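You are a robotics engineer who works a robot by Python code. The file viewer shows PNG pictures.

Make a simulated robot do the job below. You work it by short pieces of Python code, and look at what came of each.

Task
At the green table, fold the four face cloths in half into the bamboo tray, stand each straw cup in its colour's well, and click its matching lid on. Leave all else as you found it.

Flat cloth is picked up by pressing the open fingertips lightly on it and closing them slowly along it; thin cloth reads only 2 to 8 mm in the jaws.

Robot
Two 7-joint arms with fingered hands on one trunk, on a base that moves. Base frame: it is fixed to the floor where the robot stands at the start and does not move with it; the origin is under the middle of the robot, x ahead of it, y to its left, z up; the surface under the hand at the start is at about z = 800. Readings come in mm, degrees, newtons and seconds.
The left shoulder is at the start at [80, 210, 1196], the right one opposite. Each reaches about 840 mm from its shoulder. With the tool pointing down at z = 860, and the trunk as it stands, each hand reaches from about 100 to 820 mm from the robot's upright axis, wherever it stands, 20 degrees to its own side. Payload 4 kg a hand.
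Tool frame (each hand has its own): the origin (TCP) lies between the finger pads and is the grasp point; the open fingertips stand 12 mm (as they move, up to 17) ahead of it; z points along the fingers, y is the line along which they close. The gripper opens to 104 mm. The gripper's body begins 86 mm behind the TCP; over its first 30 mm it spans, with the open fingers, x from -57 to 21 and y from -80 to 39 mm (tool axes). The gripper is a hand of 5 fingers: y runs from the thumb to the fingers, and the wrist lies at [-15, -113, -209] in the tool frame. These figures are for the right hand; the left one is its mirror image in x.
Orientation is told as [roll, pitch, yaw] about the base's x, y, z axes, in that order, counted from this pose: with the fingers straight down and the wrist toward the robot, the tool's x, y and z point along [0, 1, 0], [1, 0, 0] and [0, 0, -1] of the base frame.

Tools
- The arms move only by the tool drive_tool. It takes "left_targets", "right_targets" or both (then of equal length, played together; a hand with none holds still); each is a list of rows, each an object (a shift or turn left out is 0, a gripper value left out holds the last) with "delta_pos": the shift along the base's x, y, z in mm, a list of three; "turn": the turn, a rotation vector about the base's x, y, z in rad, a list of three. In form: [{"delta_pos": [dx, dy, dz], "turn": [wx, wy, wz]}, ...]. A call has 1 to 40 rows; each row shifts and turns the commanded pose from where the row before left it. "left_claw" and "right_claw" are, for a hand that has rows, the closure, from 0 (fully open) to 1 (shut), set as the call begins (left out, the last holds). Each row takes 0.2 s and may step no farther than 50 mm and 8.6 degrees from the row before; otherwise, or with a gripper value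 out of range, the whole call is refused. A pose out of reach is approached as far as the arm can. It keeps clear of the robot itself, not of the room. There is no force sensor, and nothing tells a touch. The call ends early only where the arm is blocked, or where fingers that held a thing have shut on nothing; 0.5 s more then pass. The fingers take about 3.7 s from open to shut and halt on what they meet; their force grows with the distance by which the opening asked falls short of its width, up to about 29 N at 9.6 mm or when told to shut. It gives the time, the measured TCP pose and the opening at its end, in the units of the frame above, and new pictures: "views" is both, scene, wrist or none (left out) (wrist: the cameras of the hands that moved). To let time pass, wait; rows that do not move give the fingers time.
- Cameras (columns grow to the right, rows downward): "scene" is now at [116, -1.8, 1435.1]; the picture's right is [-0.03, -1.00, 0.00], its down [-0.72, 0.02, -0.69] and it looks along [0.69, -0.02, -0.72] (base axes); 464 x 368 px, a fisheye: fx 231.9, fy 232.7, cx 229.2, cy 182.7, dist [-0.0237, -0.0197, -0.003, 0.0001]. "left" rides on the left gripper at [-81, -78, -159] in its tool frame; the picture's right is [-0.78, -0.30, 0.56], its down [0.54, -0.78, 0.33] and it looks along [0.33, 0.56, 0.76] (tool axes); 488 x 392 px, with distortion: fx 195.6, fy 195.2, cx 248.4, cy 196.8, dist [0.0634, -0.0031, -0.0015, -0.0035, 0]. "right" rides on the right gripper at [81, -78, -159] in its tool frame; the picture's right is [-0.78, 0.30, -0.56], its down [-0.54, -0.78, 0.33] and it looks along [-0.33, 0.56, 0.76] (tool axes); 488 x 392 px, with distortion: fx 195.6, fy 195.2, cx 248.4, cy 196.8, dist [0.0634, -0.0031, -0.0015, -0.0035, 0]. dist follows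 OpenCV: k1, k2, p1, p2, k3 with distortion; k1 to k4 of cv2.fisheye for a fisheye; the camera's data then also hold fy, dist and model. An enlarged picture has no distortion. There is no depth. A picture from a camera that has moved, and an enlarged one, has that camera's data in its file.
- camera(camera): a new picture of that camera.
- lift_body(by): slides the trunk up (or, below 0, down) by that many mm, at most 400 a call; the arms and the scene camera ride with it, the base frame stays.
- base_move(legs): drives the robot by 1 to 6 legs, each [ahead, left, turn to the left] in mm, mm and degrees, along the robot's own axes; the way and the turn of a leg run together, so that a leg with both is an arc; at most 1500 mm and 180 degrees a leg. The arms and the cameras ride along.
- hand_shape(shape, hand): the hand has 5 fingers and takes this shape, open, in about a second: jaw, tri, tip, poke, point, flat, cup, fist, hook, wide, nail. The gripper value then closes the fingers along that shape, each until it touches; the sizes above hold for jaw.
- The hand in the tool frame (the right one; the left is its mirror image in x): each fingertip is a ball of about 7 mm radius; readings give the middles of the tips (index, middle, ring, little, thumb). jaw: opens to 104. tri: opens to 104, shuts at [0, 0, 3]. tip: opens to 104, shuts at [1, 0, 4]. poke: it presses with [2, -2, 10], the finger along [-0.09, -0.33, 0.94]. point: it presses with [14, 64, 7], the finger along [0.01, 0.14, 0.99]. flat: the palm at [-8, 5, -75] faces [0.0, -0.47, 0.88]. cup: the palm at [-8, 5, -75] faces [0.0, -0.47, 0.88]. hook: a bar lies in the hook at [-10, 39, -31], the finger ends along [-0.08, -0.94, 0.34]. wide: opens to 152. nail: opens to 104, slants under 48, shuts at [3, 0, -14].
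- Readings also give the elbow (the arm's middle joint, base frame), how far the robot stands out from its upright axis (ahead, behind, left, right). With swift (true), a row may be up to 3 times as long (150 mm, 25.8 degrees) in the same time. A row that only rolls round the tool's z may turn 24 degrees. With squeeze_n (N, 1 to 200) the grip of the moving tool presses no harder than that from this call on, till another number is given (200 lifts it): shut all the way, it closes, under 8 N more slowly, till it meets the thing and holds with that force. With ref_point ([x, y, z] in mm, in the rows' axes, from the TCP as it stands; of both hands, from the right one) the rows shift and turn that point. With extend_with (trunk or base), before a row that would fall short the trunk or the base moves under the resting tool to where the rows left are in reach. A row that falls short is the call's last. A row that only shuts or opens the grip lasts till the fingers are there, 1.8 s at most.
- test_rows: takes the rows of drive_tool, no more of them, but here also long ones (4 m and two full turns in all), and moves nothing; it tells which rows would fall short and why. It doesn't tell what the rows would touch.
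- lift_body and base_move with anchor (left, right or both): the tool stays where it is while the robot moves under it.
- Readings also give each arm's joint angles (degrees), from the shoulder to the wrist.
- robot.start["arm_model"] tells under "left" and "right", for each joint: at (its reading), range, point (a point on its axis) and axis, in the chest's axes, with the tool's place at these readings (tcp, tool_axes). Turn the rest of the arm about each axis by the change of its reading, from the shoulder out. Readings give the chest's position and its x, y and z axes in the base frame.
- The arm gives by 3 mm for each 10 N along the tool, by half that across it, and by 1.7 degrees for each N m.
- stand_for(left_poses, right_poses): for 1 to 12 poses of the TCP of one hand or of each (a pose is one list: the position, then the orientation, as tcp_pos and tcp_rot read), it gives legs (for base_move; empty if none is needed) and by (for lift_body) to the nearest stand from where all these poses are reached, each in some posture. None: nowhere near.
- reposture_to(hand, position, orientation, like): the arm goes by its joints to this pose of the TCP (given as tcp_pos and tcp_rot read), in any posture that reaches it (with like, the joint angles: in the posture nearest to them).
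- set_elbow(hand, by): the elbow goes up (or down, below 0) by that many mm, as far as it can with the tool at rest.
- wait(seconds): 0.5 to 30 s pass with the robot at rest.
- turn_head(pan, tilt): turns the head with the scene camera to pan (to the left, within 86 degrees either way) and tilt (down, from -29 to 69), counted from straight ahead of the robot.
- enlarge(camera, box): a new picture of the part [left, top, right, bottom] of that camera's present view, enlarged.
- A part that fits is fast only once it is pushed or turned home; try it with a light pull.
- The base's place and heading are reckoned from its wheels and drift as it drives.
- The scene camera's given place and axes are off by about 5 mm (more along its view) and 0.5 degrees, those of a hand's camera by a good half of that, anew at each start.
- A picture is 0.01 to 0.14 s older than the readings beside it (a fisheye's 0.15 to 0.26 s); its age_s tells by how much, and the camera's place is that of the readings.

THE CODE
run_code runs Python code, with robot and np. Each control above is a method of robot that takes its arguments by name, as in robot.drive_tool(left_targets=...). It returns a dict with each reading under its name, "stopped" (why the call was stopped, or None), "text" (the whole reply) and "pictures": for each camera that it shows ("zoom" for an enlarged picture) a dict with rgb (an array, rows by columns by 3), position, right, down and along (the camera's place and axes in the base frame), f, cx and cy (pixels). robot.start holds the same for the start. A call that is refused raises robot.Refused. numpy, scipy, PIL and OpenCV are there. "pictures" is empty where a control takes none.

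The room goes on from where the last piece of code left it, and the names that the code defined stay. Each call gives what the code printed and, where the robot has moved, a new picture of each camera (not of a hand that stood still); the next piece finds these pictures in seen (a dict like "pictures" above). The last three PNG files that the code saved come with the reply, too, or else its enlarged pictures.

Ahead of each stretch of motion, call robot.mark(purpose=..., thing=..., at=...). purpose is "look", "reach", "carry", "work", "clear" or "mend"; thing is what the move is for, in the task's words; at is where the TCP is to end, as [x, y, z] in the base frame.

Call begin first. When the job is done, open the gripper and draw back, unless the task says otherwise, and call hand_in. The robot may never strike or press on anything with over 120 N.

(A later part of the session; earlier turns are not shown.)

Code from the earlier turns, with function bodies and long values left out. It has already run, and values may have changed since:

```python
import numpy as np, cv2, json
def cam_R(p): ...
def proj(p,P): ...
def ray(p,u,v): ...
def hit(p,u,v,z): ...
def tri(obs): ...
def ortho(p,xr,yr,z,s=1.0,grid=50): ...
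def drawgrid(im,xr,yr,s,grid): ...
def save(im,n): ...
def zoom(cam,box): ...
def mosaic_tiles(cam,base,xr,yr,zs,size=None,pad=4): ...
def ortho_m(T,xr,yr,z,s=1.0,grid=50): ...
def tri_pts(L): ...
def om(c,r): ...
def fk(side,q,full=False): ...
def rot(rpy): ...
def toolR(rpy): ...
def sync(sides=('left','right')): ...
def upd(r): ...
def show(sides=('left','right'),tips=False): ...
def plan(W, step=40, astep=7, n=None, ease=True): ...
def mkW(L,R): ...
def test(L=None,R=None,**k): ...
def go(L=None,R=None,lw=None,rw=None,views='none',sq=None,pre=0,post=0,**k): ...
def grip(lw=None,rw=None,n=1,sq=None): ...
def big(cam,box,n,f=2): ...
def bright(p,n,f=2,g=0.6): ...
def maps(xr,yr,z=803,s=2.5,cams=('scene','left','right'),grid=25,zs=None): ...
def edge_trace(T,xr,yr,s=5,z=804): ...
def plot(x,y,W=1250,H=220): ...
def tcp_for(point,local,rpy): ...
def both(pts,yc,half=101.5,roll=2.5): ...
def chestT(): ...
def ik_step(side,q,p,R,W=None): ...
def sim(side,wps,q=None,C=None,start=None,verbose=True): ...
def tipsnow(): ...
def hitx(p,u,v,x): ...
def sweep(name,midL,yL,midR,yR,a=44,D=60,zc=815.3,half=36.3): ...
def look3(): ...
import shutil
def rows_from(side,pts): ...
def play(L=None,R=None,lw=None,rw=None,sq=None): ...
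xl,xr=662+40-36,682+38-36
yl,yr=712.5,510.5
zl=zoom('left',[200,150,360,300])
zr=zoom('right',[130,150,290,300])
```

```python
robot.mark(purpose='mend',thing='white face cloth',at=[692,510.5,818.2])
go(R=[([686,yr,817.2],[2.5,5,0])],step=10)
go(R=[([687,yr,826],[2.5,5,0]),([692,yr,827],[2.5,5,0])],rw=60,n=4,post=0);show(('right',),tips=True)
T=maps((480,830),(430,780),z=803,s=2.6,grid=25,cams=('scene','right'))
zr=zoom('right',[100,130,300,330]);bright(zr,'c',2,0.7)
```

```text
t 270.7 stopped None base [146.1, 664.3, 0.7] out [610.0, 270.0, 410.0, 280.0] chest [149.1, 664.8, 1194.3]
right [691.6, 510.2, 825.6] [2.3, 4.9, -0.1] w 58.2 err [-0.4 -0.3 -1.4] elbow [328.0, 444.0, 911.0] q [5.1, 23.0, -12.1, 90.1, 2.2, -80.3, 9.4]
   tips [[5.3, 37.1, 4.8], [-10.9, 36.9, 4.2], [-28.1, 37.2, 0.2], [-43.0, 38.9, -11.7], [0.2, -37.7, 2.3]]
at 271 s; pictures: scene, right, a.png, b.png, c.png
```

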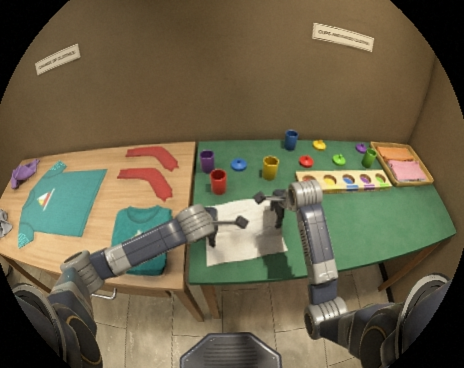

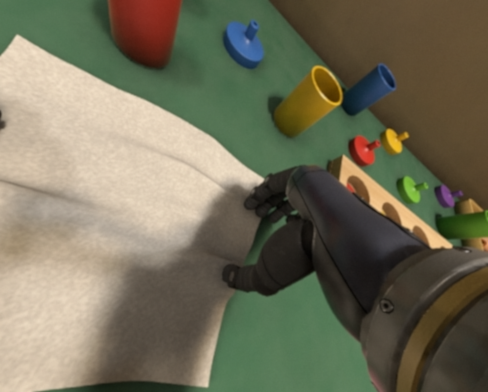

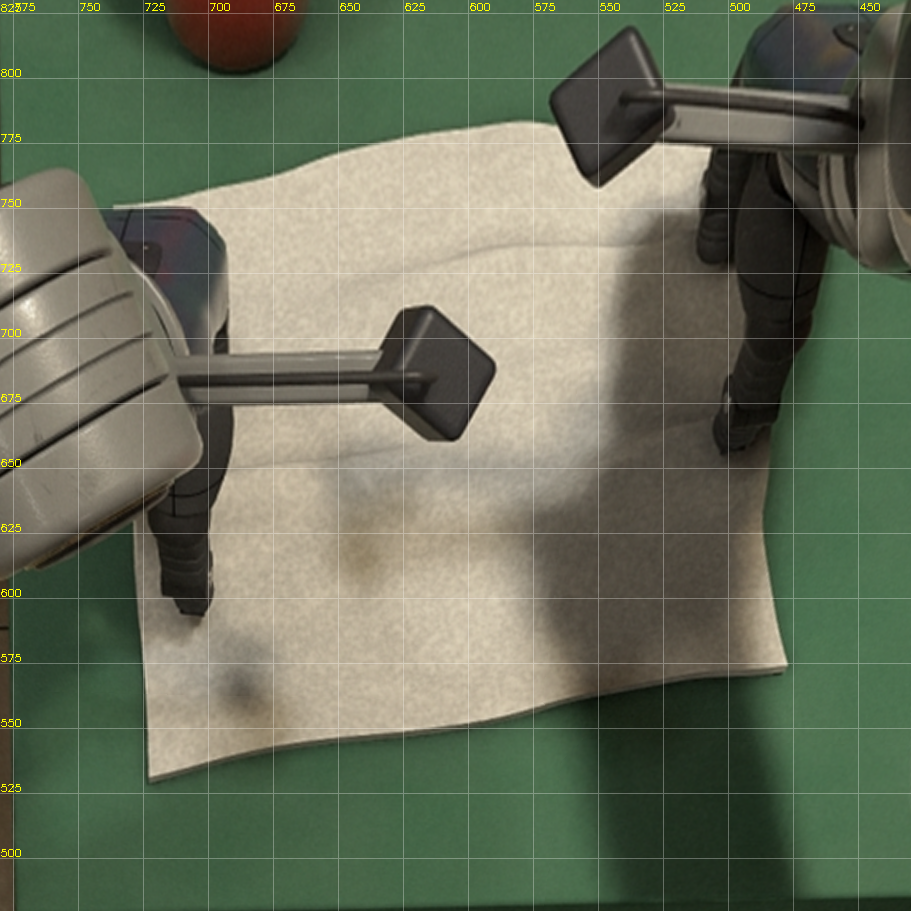

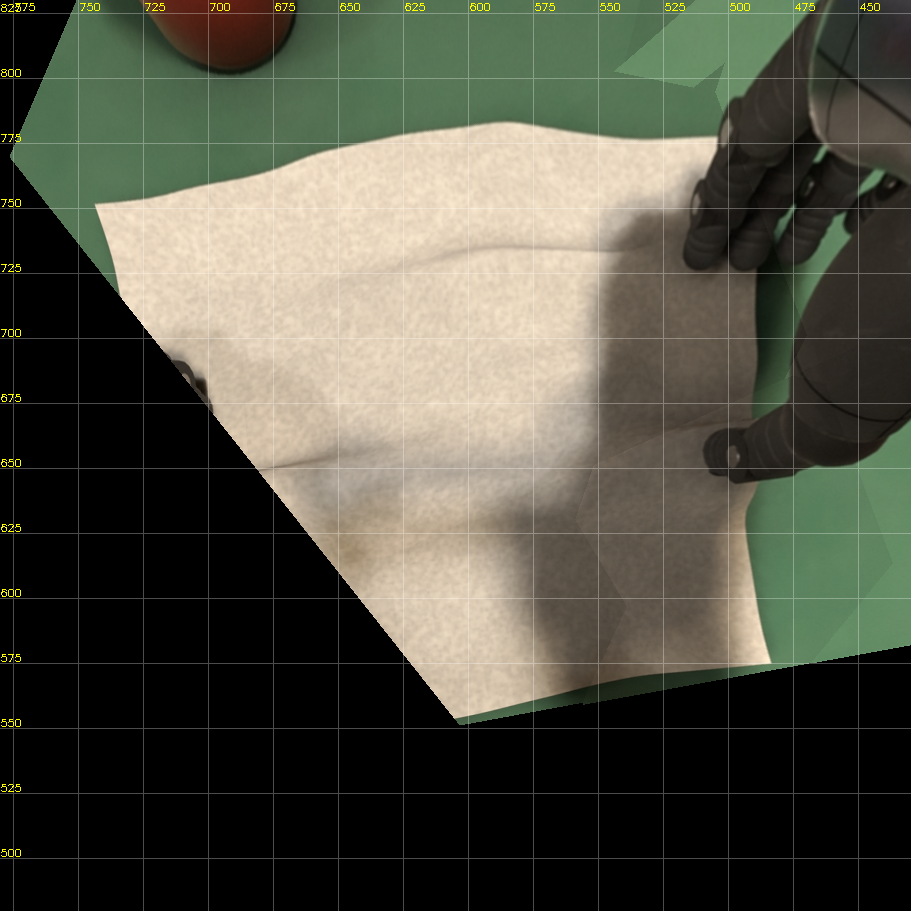

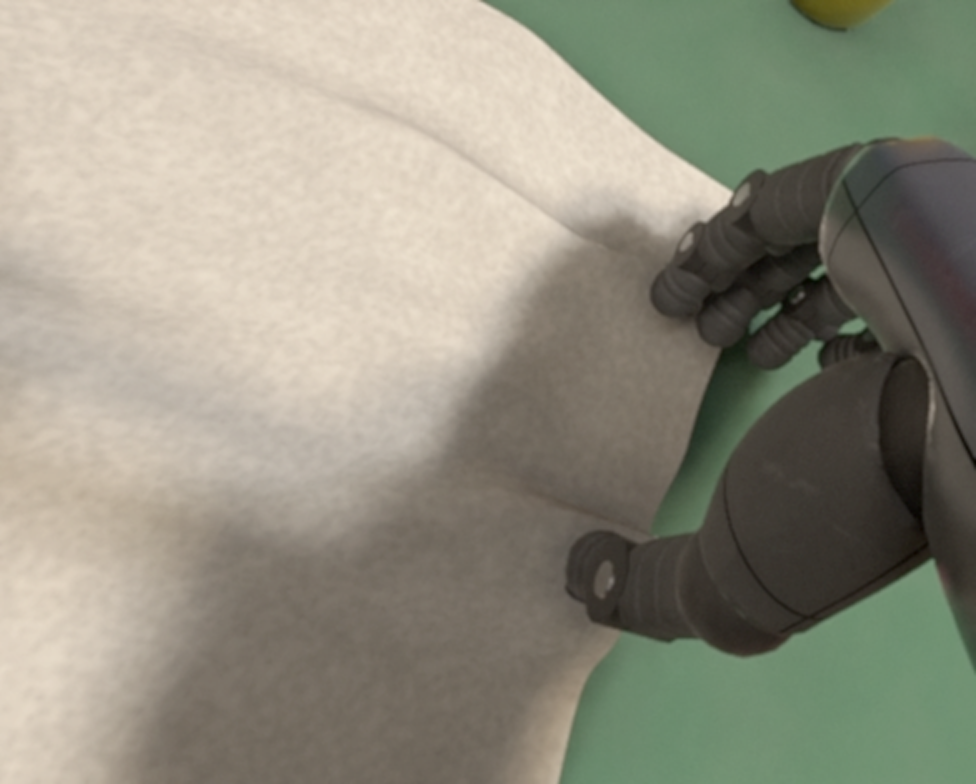

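```python
robot.mark(purpose='mend',thing='white face cloth',at=[717,510.5,822.8])
go(R=[([688,yr,832],[2.5,-8,0]),([686,yr,828],[2.5,-14,0]),([686,yr,822.8],None)],step=8)
go(R=[([714,yr,822.8],None)],step=8);show(('right',),tips=True)
T=maps((480,830),(430,780),z=803,s=2.6,grid=25,cams=('scene','right'))
zr=zoom('right',[130,150,300,330]);bright(zr,'c',2,0.7)
```

```text
t 273.7 stopped None base [146.0, 664.3, 0.7] out [620.0, 270.0, 410.0, 280.0] chest [148.5, 664.7, 1194.3]
right [712.4, 510.6, 822.3] [2.4, -13.5, -0.1] w 56.1 err [-1.6  0.1 -0.5] elbow [272.0, 448.0, 897.0] q [5.9, 12.0, -12.4, 94.4, -2.4, -55.7, 9.3]
   tips [[5.3, 37.1, 4.8], [-10.9, 36.9, 4.2], [-28.1, 37.2, 0.2], [-43.0, 38.9, -11.7], [-0.2, -33.1, 3.1]]
at 274 s; pictures: scene, right, a.png, b.png, c.png
```

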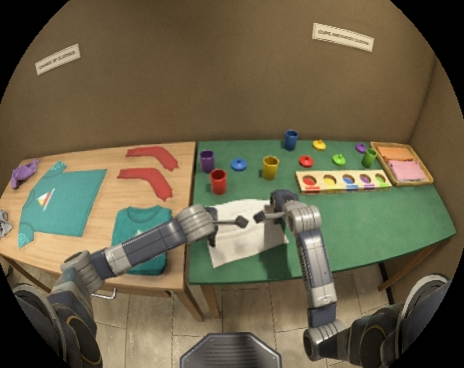

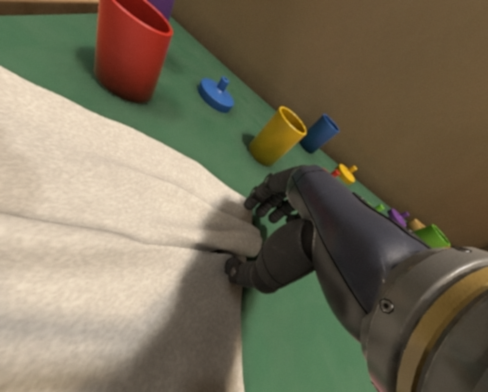

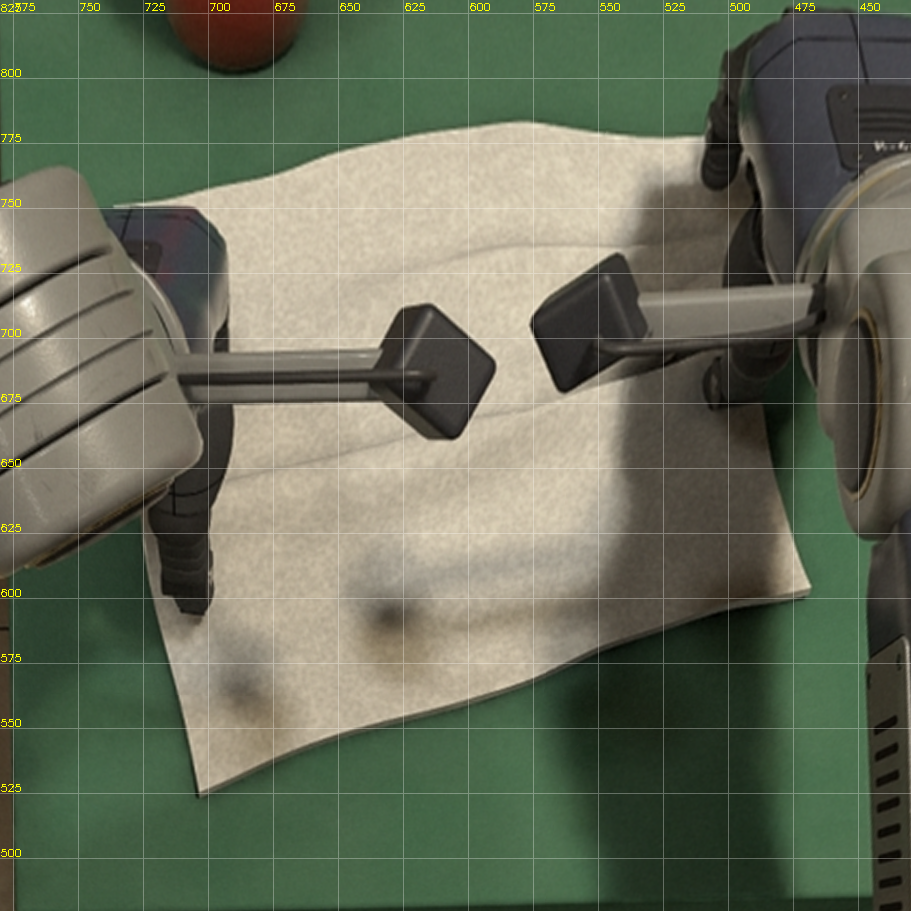

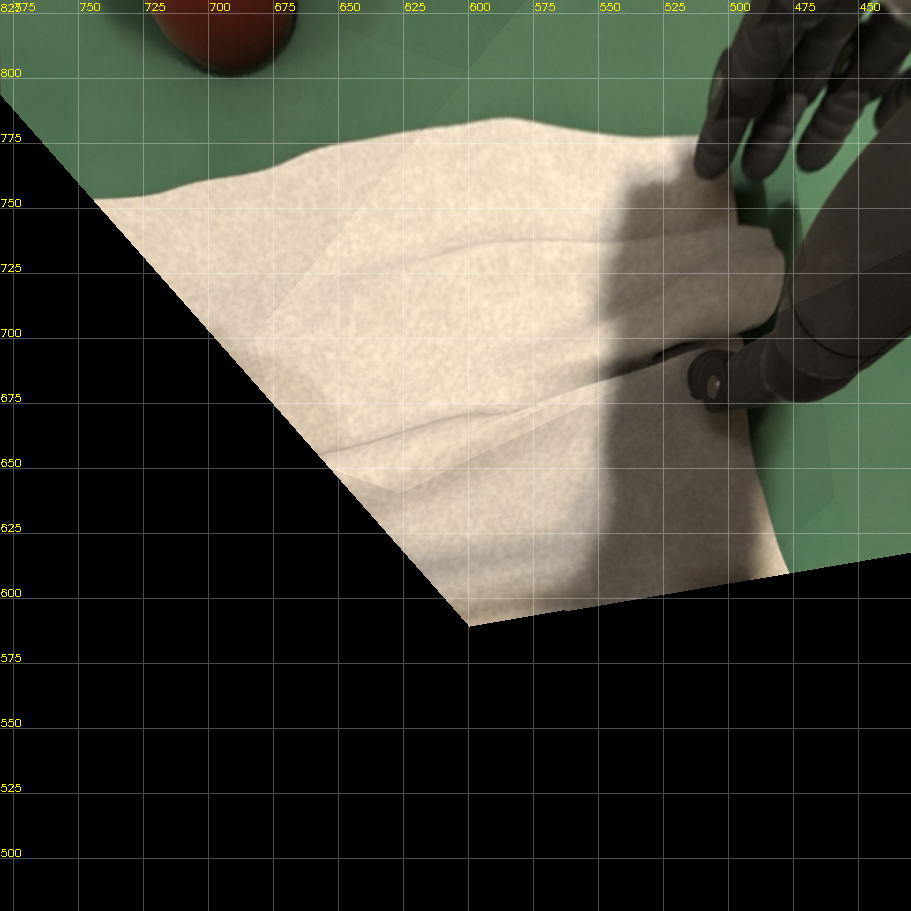

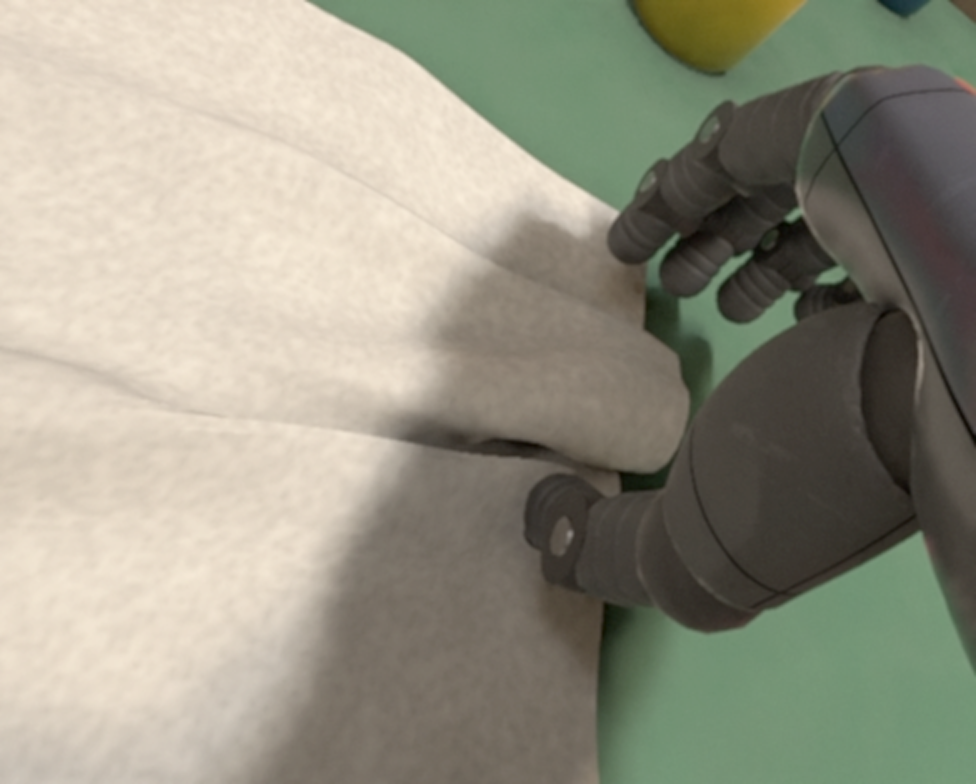

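```python
robot.mark(purpose='mend',thing='white face cloth',at=[654,497,827.4])
L=[([634,712,845],[-2.5,-4,0]),([594,692,848],[-2.5,-20,0]),([589,690,836],[-2.5,-22,0]),([589,690,826.9],None)]
R=[([710,510,845],[2.5,-16,0]),([660,497,848],[2.5,-22,0]),([654,496,836],[2.5,-22,0]),([654,496,827.5],None)]
test(L,R,step=16)
go(L=L,R=R,lw=58,rw=58,step=16);show(tips=True)
T=maps((450,800),(430,780),z=803,s=2.6,grid=25,cams=('scene',))
```

```text
every row is in reach
t 276.1 stopped None base [146.0, 664.3, 0.7] out [560.0, 270.0, 410.0, 280.0] chest [147.5, 664.9, 1194.1]
left [589.8, 690.5, 827.8] [-2.4, -22.0, 0.2] w 57.6 err [0.8 0.5 0.9] elbow [364.0, 1011.0, 965.0] q [37.8, 38.8, -113.1, 106.9, -23.4, -79.3, 86.7]
   tips [[-6.8, 36.4, 4.7], [12.0, 36.3, 3.4], [29.0, 37.0, -0.2], [43.6, 38.7, -11.7], [-1.4, -36.9, 3.3]]
right [652.6, 496.0, 827.9] [2.2, -22.0, 0.0] w 57.0 err [-1.4  0.   0.4] elbow [179.0, 459.0, 898.0] q [8.2, -5.8, -10.6, 107.6, -2.2, -42.7, 3.6]
   tips [[6.4, 35.5, 3.9], [-10.7, 35.6, 4.2], [-27.7, 36.8, -0.3], [-43.1, 37.7, -12.6], [0.3, -36.2, 2.0]]
at 276 s; pictures: scene, right, left, a.png
```

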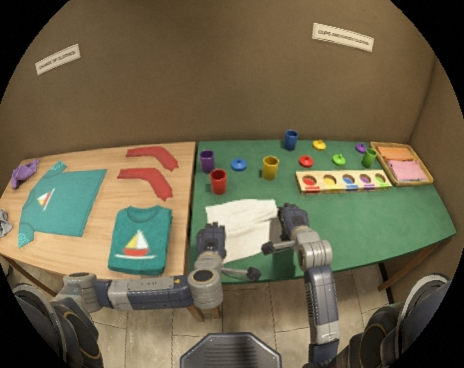

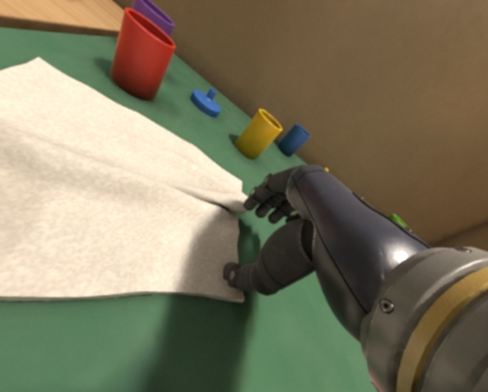

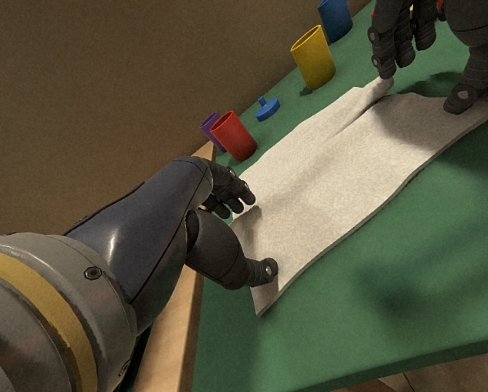

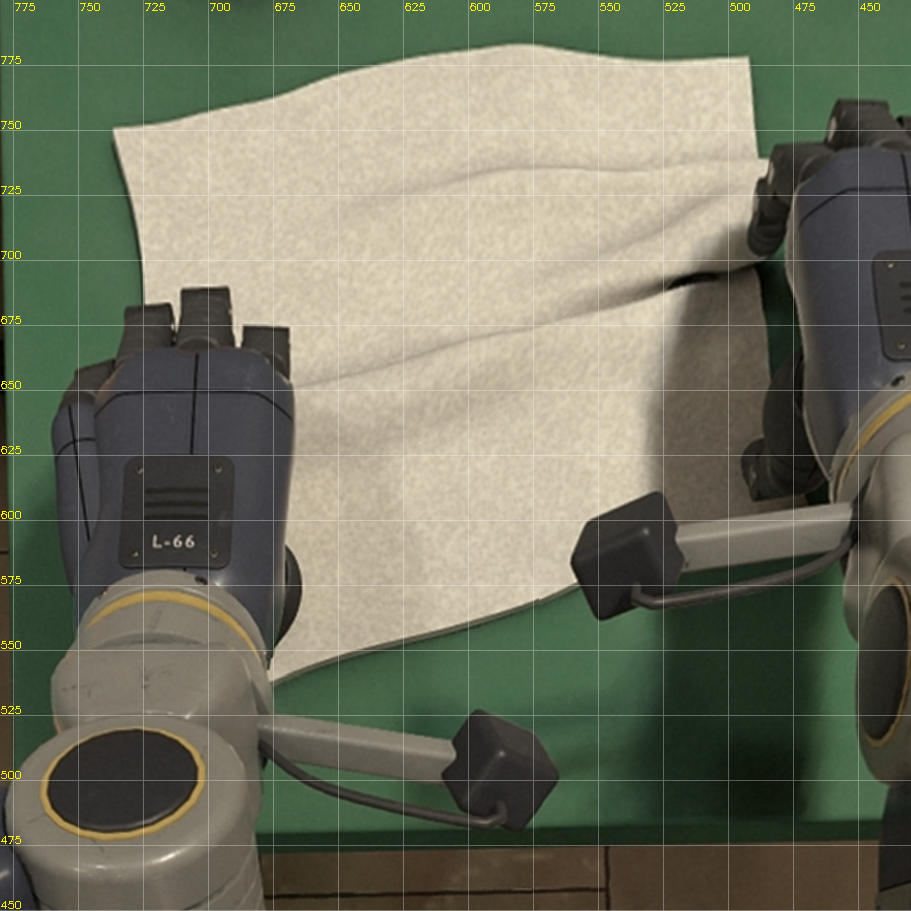

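```python
robot.mark(purpose='mend',thing='white face cloth',at=[535,509,826.3])
go(L=[([588,690,826.0],None)],R=[([653,496,826.3],None)],n=1)
go(L=[([534,711,826.0],None)],R=[([535,507,826.3],None)],step=12);show(tips=True)
T=maps((450,800),(430,780),z=803,s=2.6,grid=25)
```

```text
t 279.7 stopped None base [146.0, 664.3, 0.7] out [440.0, 270.0, 430.0, 280.0] chest [147.9, 665.0, 1193.8]
left [536.1, 711.6, 827.3] [-2.5, -22.1, 0.3] w 59.1 err [2.1 0.6 1.3] elbow [348.0, 1035.0, 971.0] q [46.8, 39.8, -128.7, 115.2, -29.3, -85.0, 92.0]
   tips [[-6.8, 36.4, 4.7], [12.0, 36.3, 3.4], [29.0, 37.0, -0.2], [43.6, 38.7, -11.7], [0.0, -36.7, 2.8]]
right [536.2, 506.7, 828.2] [2.1, -22.3, 0.0] w 58.8 err [ 1.2 -0.3  1.9] elbow [51.0, 478.0, 952.0] q [9.3, -32.8, -12.0, 123.4, -5.8, -31.8, 1.4]
   tips [[6.4, 35.5, 3.9], [-10.7, 35.6, 4.2], [-27.7, 36.8, -0.3], [-43.1, 37.7, -12.6], [0.4, -37.1, 3.9]]
at 280 s; pictures: scene, right, left, a.png, b.png, c.png
```

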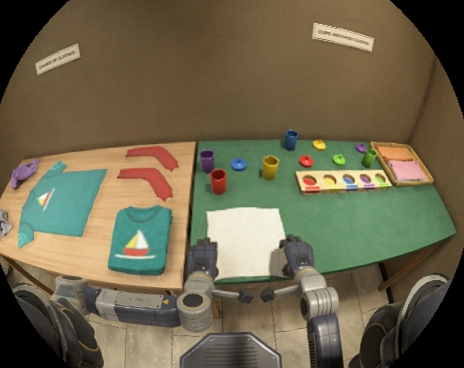

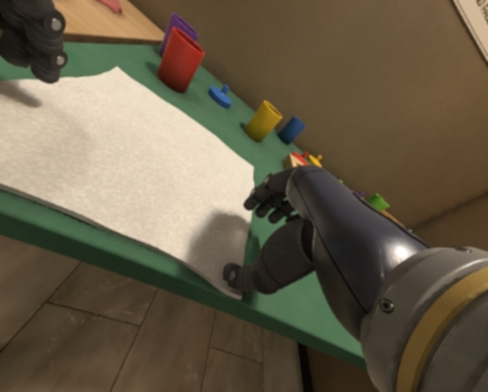

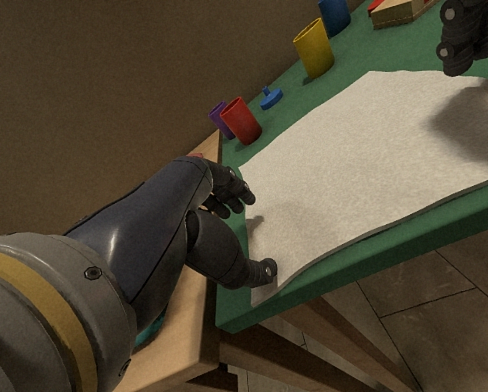

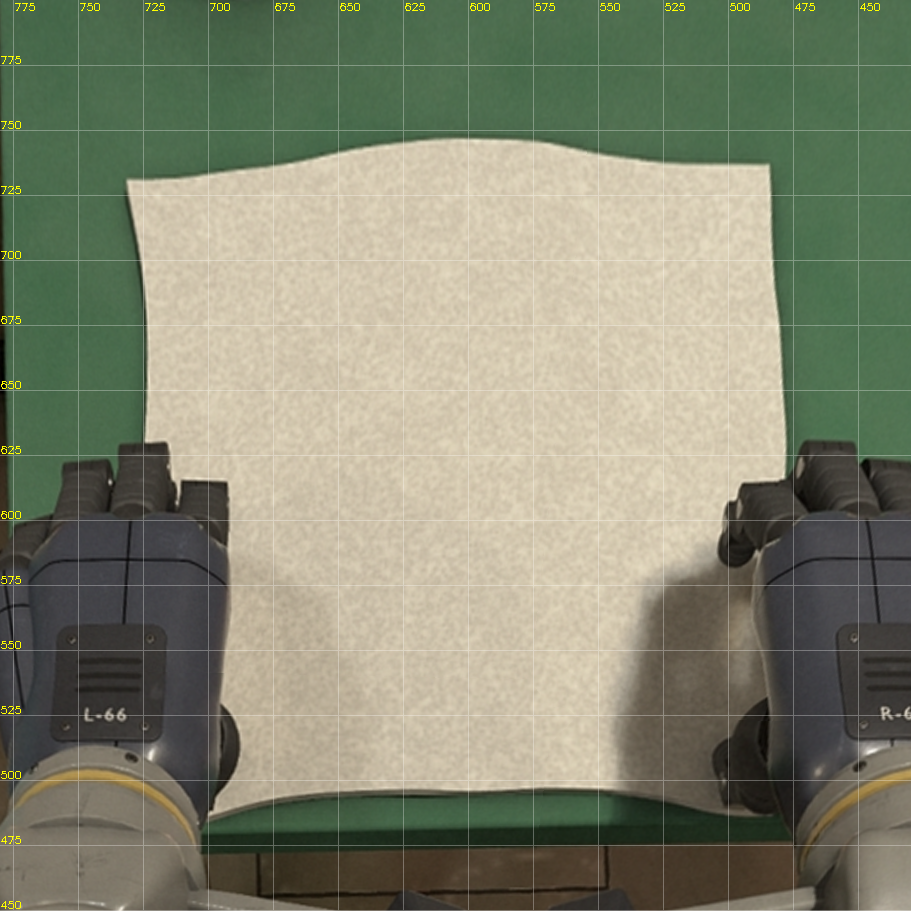

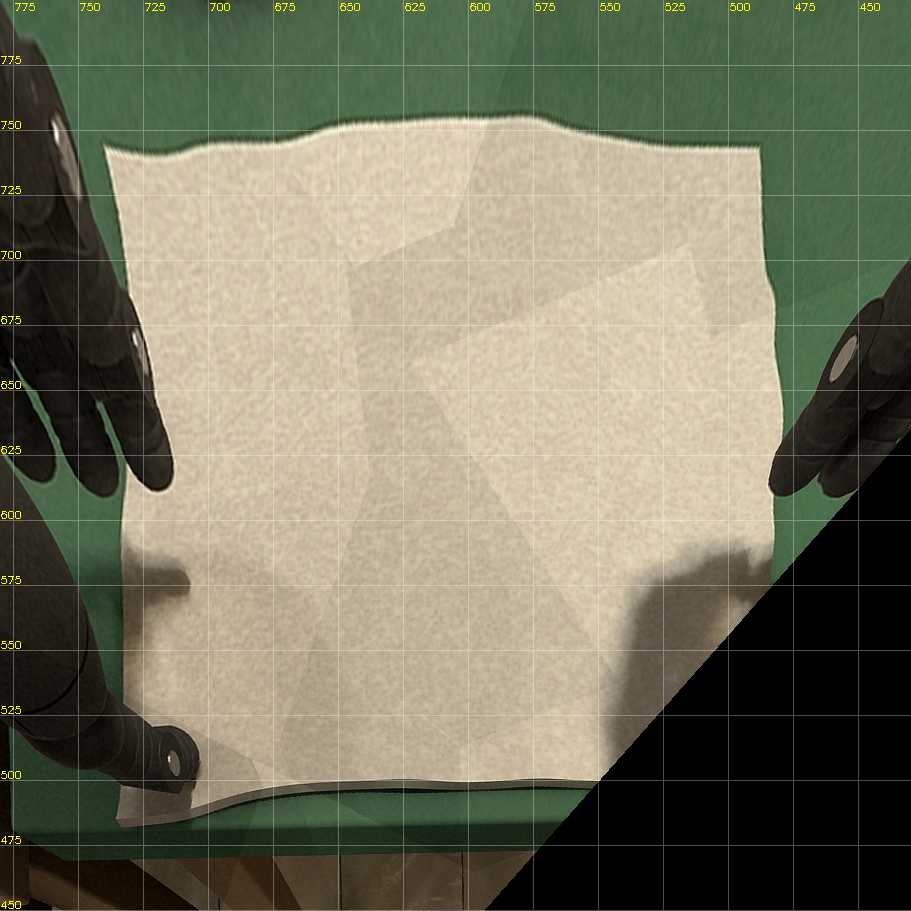

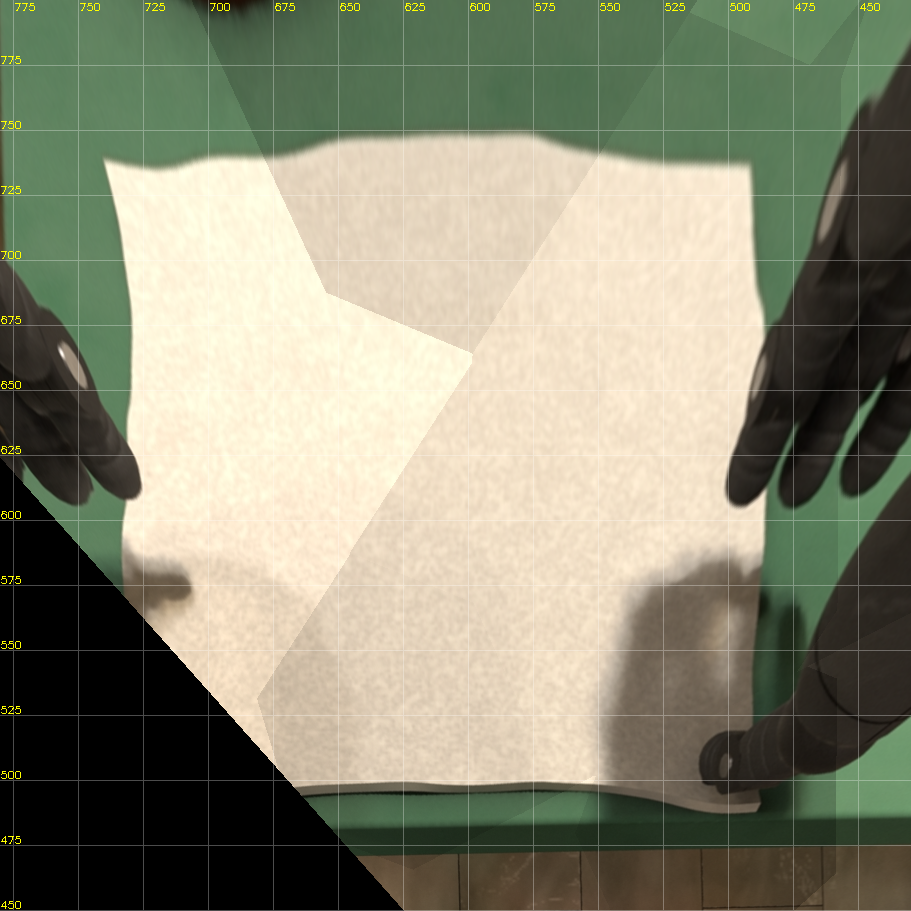

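```python
xl,xr=617,622.5;yl,yr=708,506
robot.mark(purpose='reach',thing='white face cloth',at=[xr,yr,817.4])
go(L=[([540,711,840],[-2.5,-19,0]),([xl-12,yl,840],[-2.5,1,0]),([xl,yl,828],[-2.5,4,0]),([xl,yl,816.7],None)],R=[([540,507,840],[2.5,-19,0]),([xr-12,yr,840],[2.5,1,0]),([xr,yr,828],[2.5,4,0]),([xr,yr,817.5],None)],step=16);show()
robot.mark(purpose='work',thing='white face cloth',at=[xr-32,yr,817.4])
go(L=[([xl-33,yl,816.7],None)],R=[([xr-32,yr,817.5],None)],step=8);show(tips=True)
zl=zoom('left',[200,150,360,300]);zr=zoom('right',[130,150,290,300])
T=maps((450,800),(430,780),z=803,s=2.6,grid=25,cams=('scene',));shutil.copy('a.png','c.png');bright(zl,'a',2,1.0);bright(zr,'b',2,0.7)
```

```text
t 282.0 stopped None base [146.0, 664.3, 0.7] out [540.0, 270.0, 400.0, 280.0] chest [148.5, 664.9, 1194.3]
left [618.3, 708.4, 817.2] [-2.3, 3.8, 0.1] w 58.2 err [1.3 0.4 0.5] elbow [395.0, 1002.0, 982.0] q [30.1, 45.1, -87.6, 97.8, 16.7, -80.2, 64.6]
right [622.1, 506.2, 817.6] [2.5, 4.0, 0.2] w 58.2 err [-0.4  0.2  0.1] elbow [258.0, 445.0, 895.0] q [10.8, 9.4, -16.8, 104.7, 0.8, -80.6, 8.1]
t 283.6 stopped None base [146.0, 664.3, 0.7] out [510.0, 270.0, 410.0, 290.0] chest [148.8, 664.9, 1194.2]
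left [585.8, 708.7, 816.7] [-2.3, 3.7, 0.1] w 58.2 err [1.8 0.7 0. ] elbow [377.0, 1006.0, 971.0] q [33.8, 41.8, -91.8, 103.8, 12.8, -83.3, 66.4]
   tips [[-6.8, 36.4, 4.7], [10.9, 35.5, 3.0], [29.0, 37.0, -0.2], [43.6, 38.7, -11.7], [0.1, -38.1, 3.2]]
right [589.9, 506.0, 817.3] [2.4, 4.0, 0.2] w 57.6 err [-0.6  0.  -0.2] elbow [225.0, 451.0, 894.0] q [11.1, 3.1, -16.6, 111.0, -0.6, -80.8, 7.0]
   tips [[5.8, 35.1, 3.9], [-10.7, 35.6, 4.2], [-27.7, 36.8, -0.3], [-43.1, 37.7, -12.6], [0.4, -37.1, 3.9]]
at 284 s; pictures: scene, right, left, c.png, a.png, b.png
```

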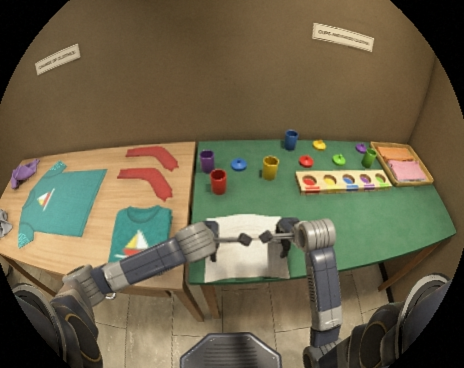

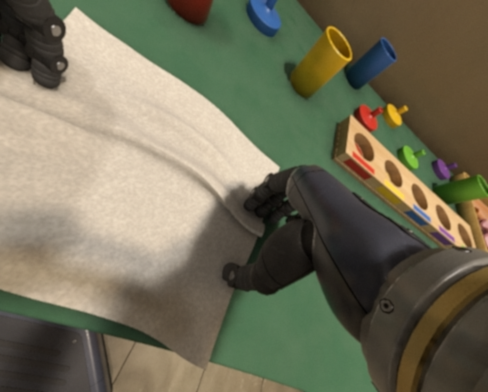

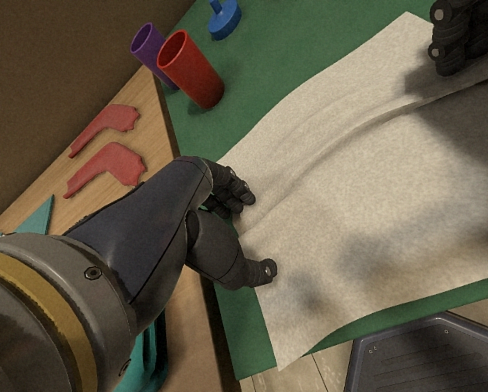

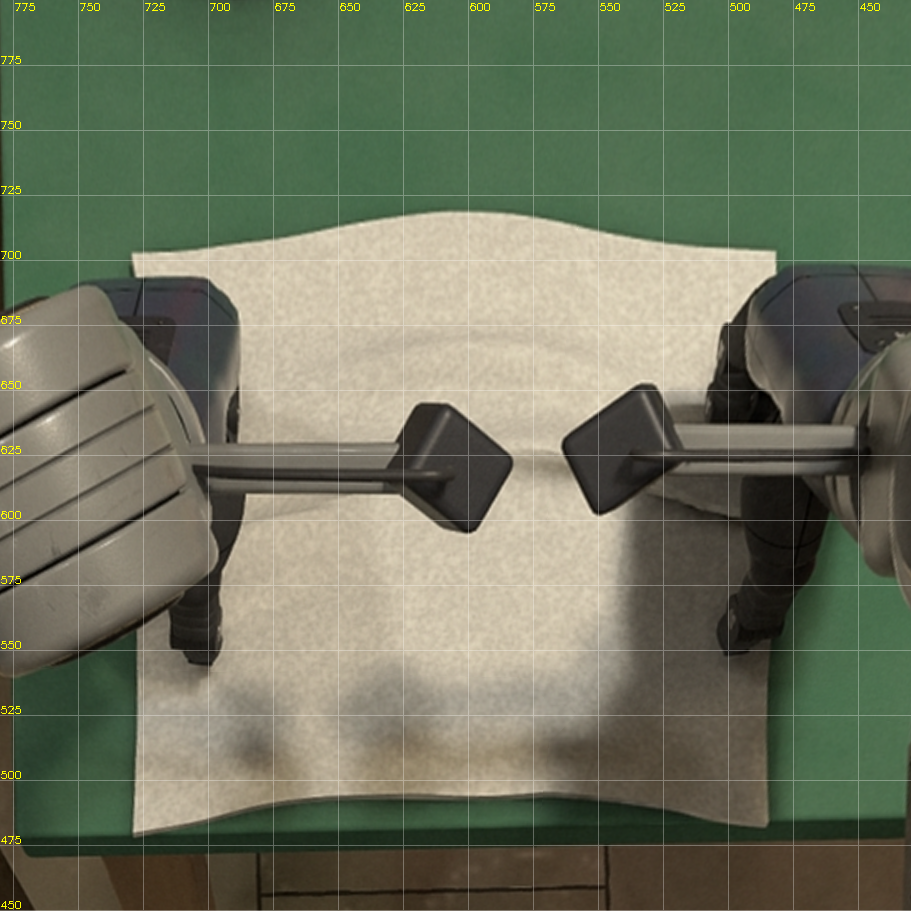

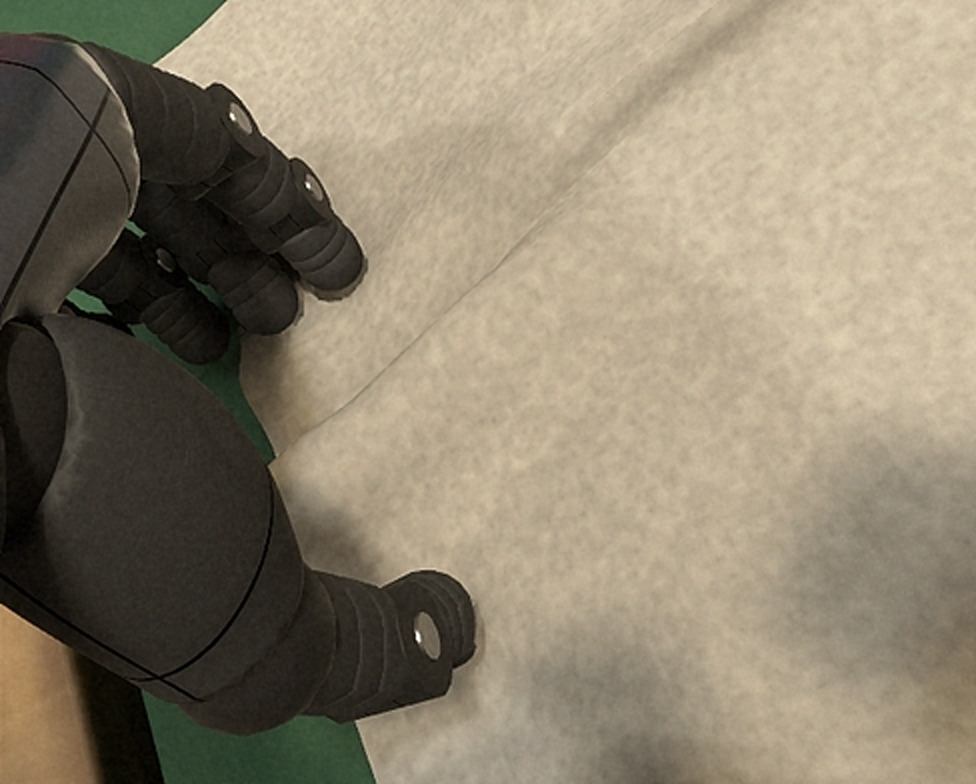

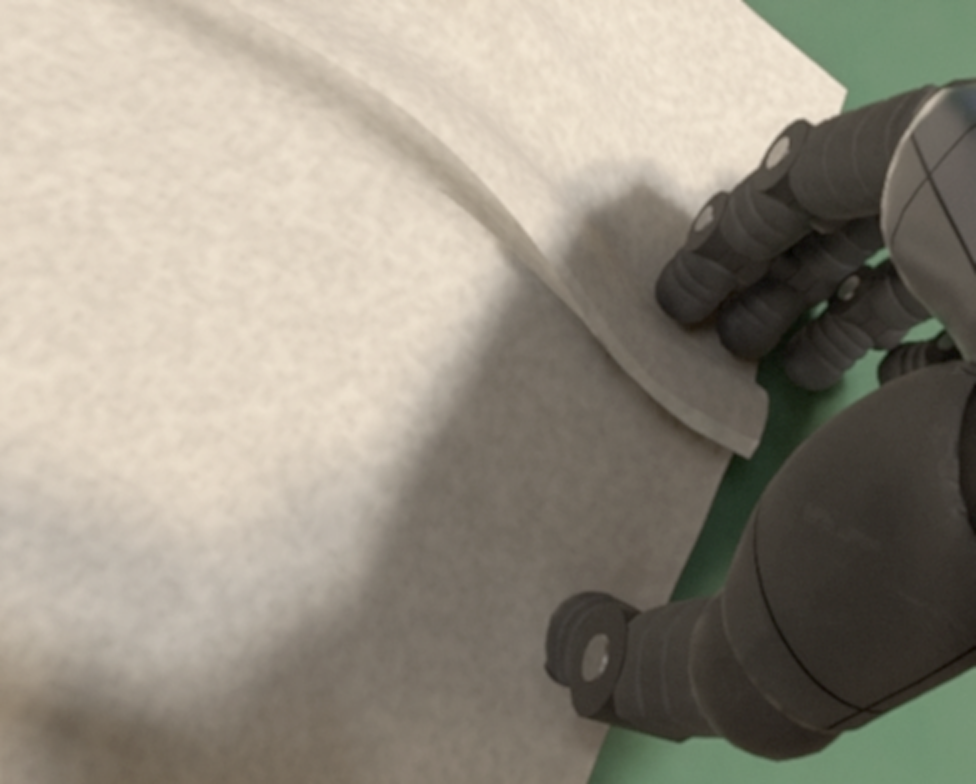

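```python
robot.mark(purpose='work',thing='white face cloth',at=[616,506,814.4])
XL=np.array([586,587.5,588.5,589,588,586,583.5,580.5,578,576,576,576])-1.5
XR=np.array([594,597.5,601.5,604,607,610,611.5,613.5,615,616,616,616])+0.3
PR=[4,4,3.6,3,1,-1.5,-1.5,-1.2,-1,-1,-1,-1];ZR=[817.2,817.0,816.6,816.1,815.2,814.5,814.5,814.5,814.5,814.5,814.5,814.5]
PL=[4,4,4,4,4,3.5,3,2,1,0,0,0];ZL=[816.4,816.2,816.0,815.8,815.5,815.1,814.8,814.5,814.2,814.0,814.0,814.0]
play(L=[([x,yl,z],[-2.5,p,0]) for x,z,p in zip(XL,ZL,PL)],R=[([x,yr,z],[2.5,p,0]) for x,z,p in zip(XR,ZR,PR)],lw=4,rw=4);show(tips=True)
zl=zoom('left',[200,150,360,300]);zr=zoom('right',[130,150,290,300])
T=maps((450,800),(430,780),z=803,s=2.6,grid=25,cams=('scene',));shutil.copy('a.png','c.png');bright(zl,'a',2,1.0);bright(zr,'b',2,0.7)
```

```text
t 286.5 stopped None base [146.0, 664.3, 0.7] out [520.0, 270.0, 410.0, 280.0] chest [148.0, 665.1, 1194.1]
left [576.2, 708.1, 815.8] [-2.6, -0.2, 0.3] w 3.9 err [1.7 0.1 1.8] elbow [366.0, 1011.0, 967.0] q [36.9, 40.2, -97.4, 106.9, 6.3, -82.3, 69.9]
   tips [[-5.6, 10.0, 4.7], [11.5, 9.9, 3.0], [28.1, 4.0, 0.8], [41.6, 6.2, -11.9], [-1.0, -8.4, 2.0]]
right [615.9, 506.4, 814.9] [2.3, -1.1, -0.1] w 3.3 err [-0.4  0.4  0.4] elbow [227.0, 451.0, 894.0] q [10.9, 3.4, -16.6, 108.1, -1.5, -73.2, 7.5]
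   tips [[5.9, 7.1, 4.1], [-10.9, 7.1, 3.4], [-26.9, 3.3, 0.9], [-42.6, 5.1, -12.3], [0.2, -10.0, 1.5]]
at 286 s; pictures: scene, right, left, c.png, a.png, b.png
```

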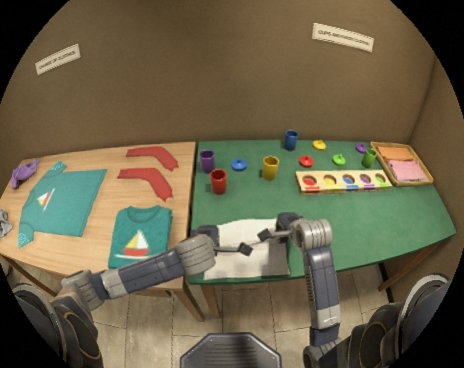

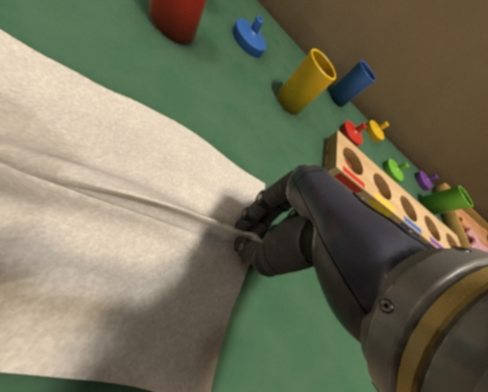

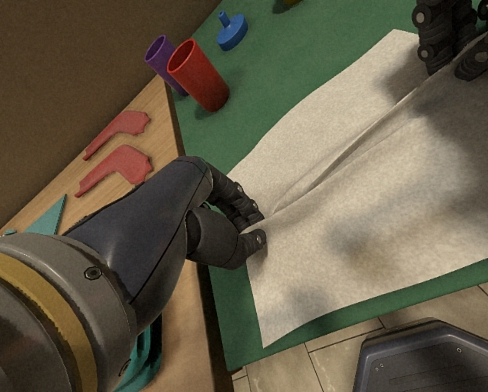

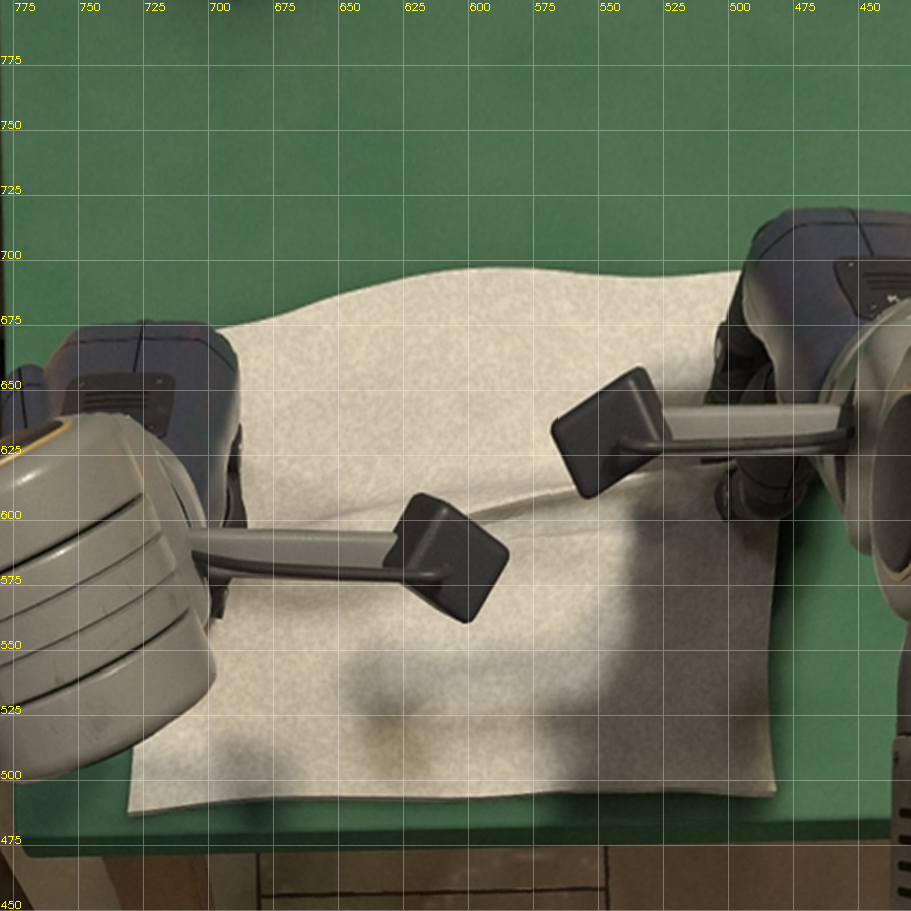

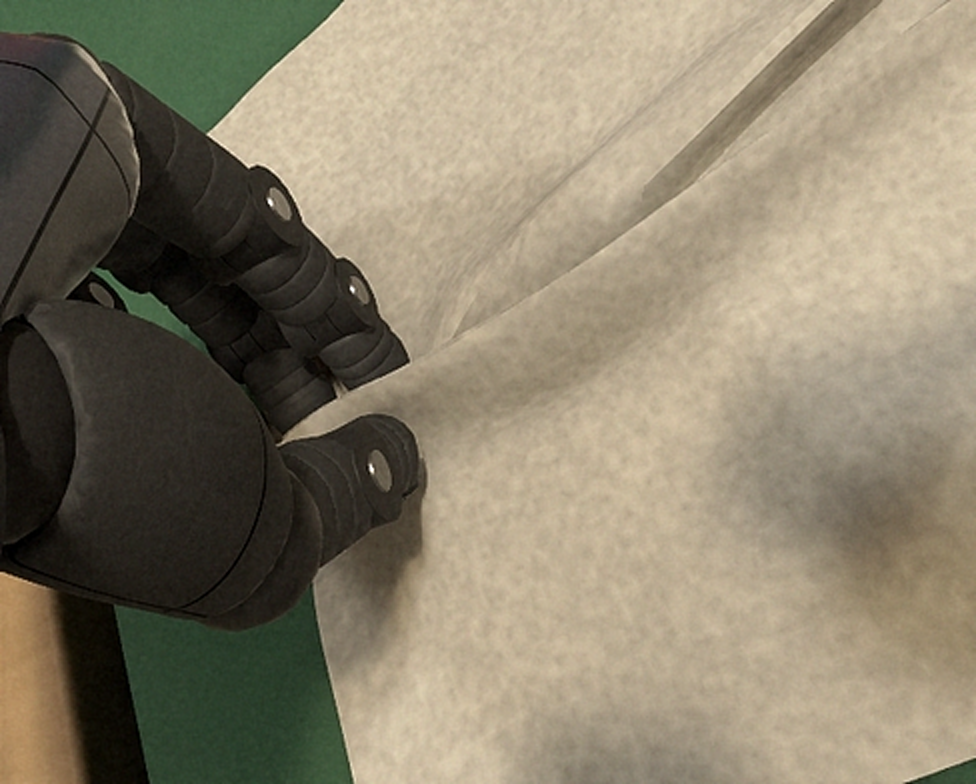

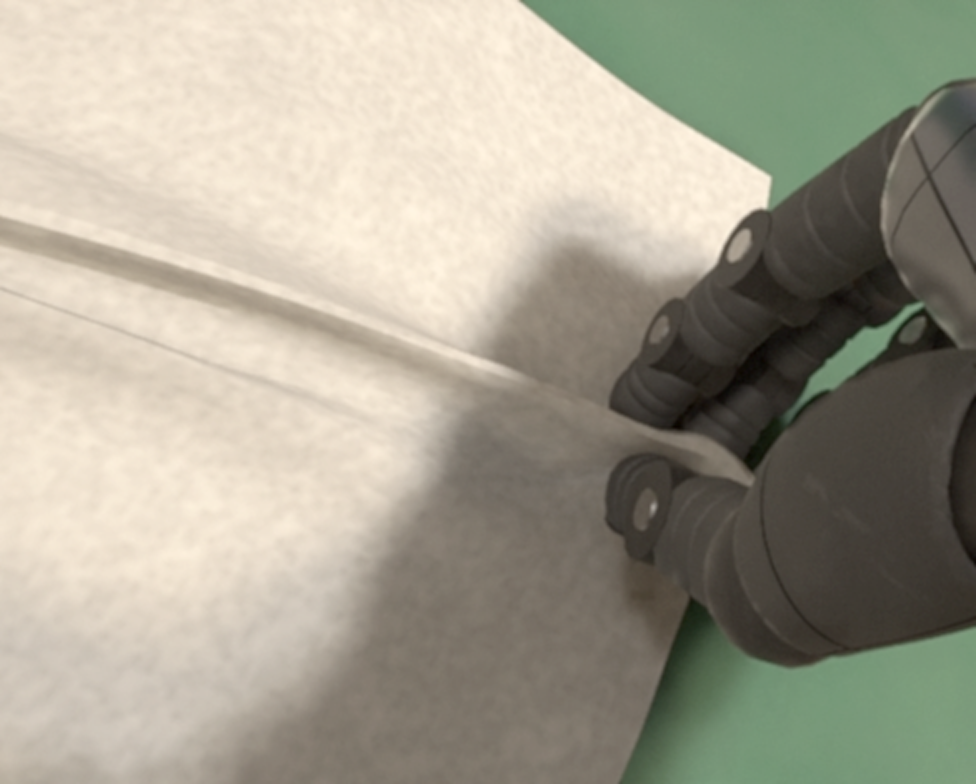

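```python
robot.mark(purpose='carry',thing='white face cloth',at=[620,506,965])
go(L=[([577,708,835],[-2.5,0,0]),([605,708,895],[-2.5,-4,0]),([630,708,965],[-2.5,-8,0])],R=[([616,506,835],[2.5,-1,0]),([620,506,895],[2.5,-4,0]),([630,506,965],[2.5,-8,0])],step=20);show(tips=True)
zs=zoom('scene',[185,150,315,280]);bright(zs,'c',2,0.9)
pl=robot.camera(camera='left')['pictures']['left'];pr=robot.camera(camera='right')['pictures']['right']
bright(pl,'a',2,0.8);bright(pr,'b',2,0.8)
```

```text
t 289.2 stopped None base [146.0, 664.3, 0.7] out [530.0, 270.0, 400.0, 280.0] chest [149.1, 664.8, 1193.9]
left [631.1, 708.4, 965.4] [-2.3, -7.9, 0.3] w 1.2 err [1.1 0.4 0.4] elbow [440.0, 997.0, 1025.0] q [23.9, 56.7, -74.3, 111.8, 18.8, -96.6, 64.9]
   tips [[-5.9, 7.3, 3.6], [11.3, 7.7, 3.1], [27.9, 1.3, 1.2], [42.6, 1.9, -11.9], [-0.1, -11.2, 3.3]]
right [629.3, 506.4, 963.6] [2.5, -7.6, -0.2] w 0.3 err [-0.7  0.4 -1.4] elbow [322.0, 438.0, 908.0] q [8.7, 21.9, -15.8, 120.8, 1.3, -97.3, 10.7]
   tips [[6.8, 7.2, 5.7], [-10.8, 7.4, 3.2], [-27.3, -0.3, 0.9], [-42.6, 2.0, -12.0], [-0.2, -11.8, 3.7]]
at 291 s; pictures: scene, right, left, c.png, a.png, b.png
```

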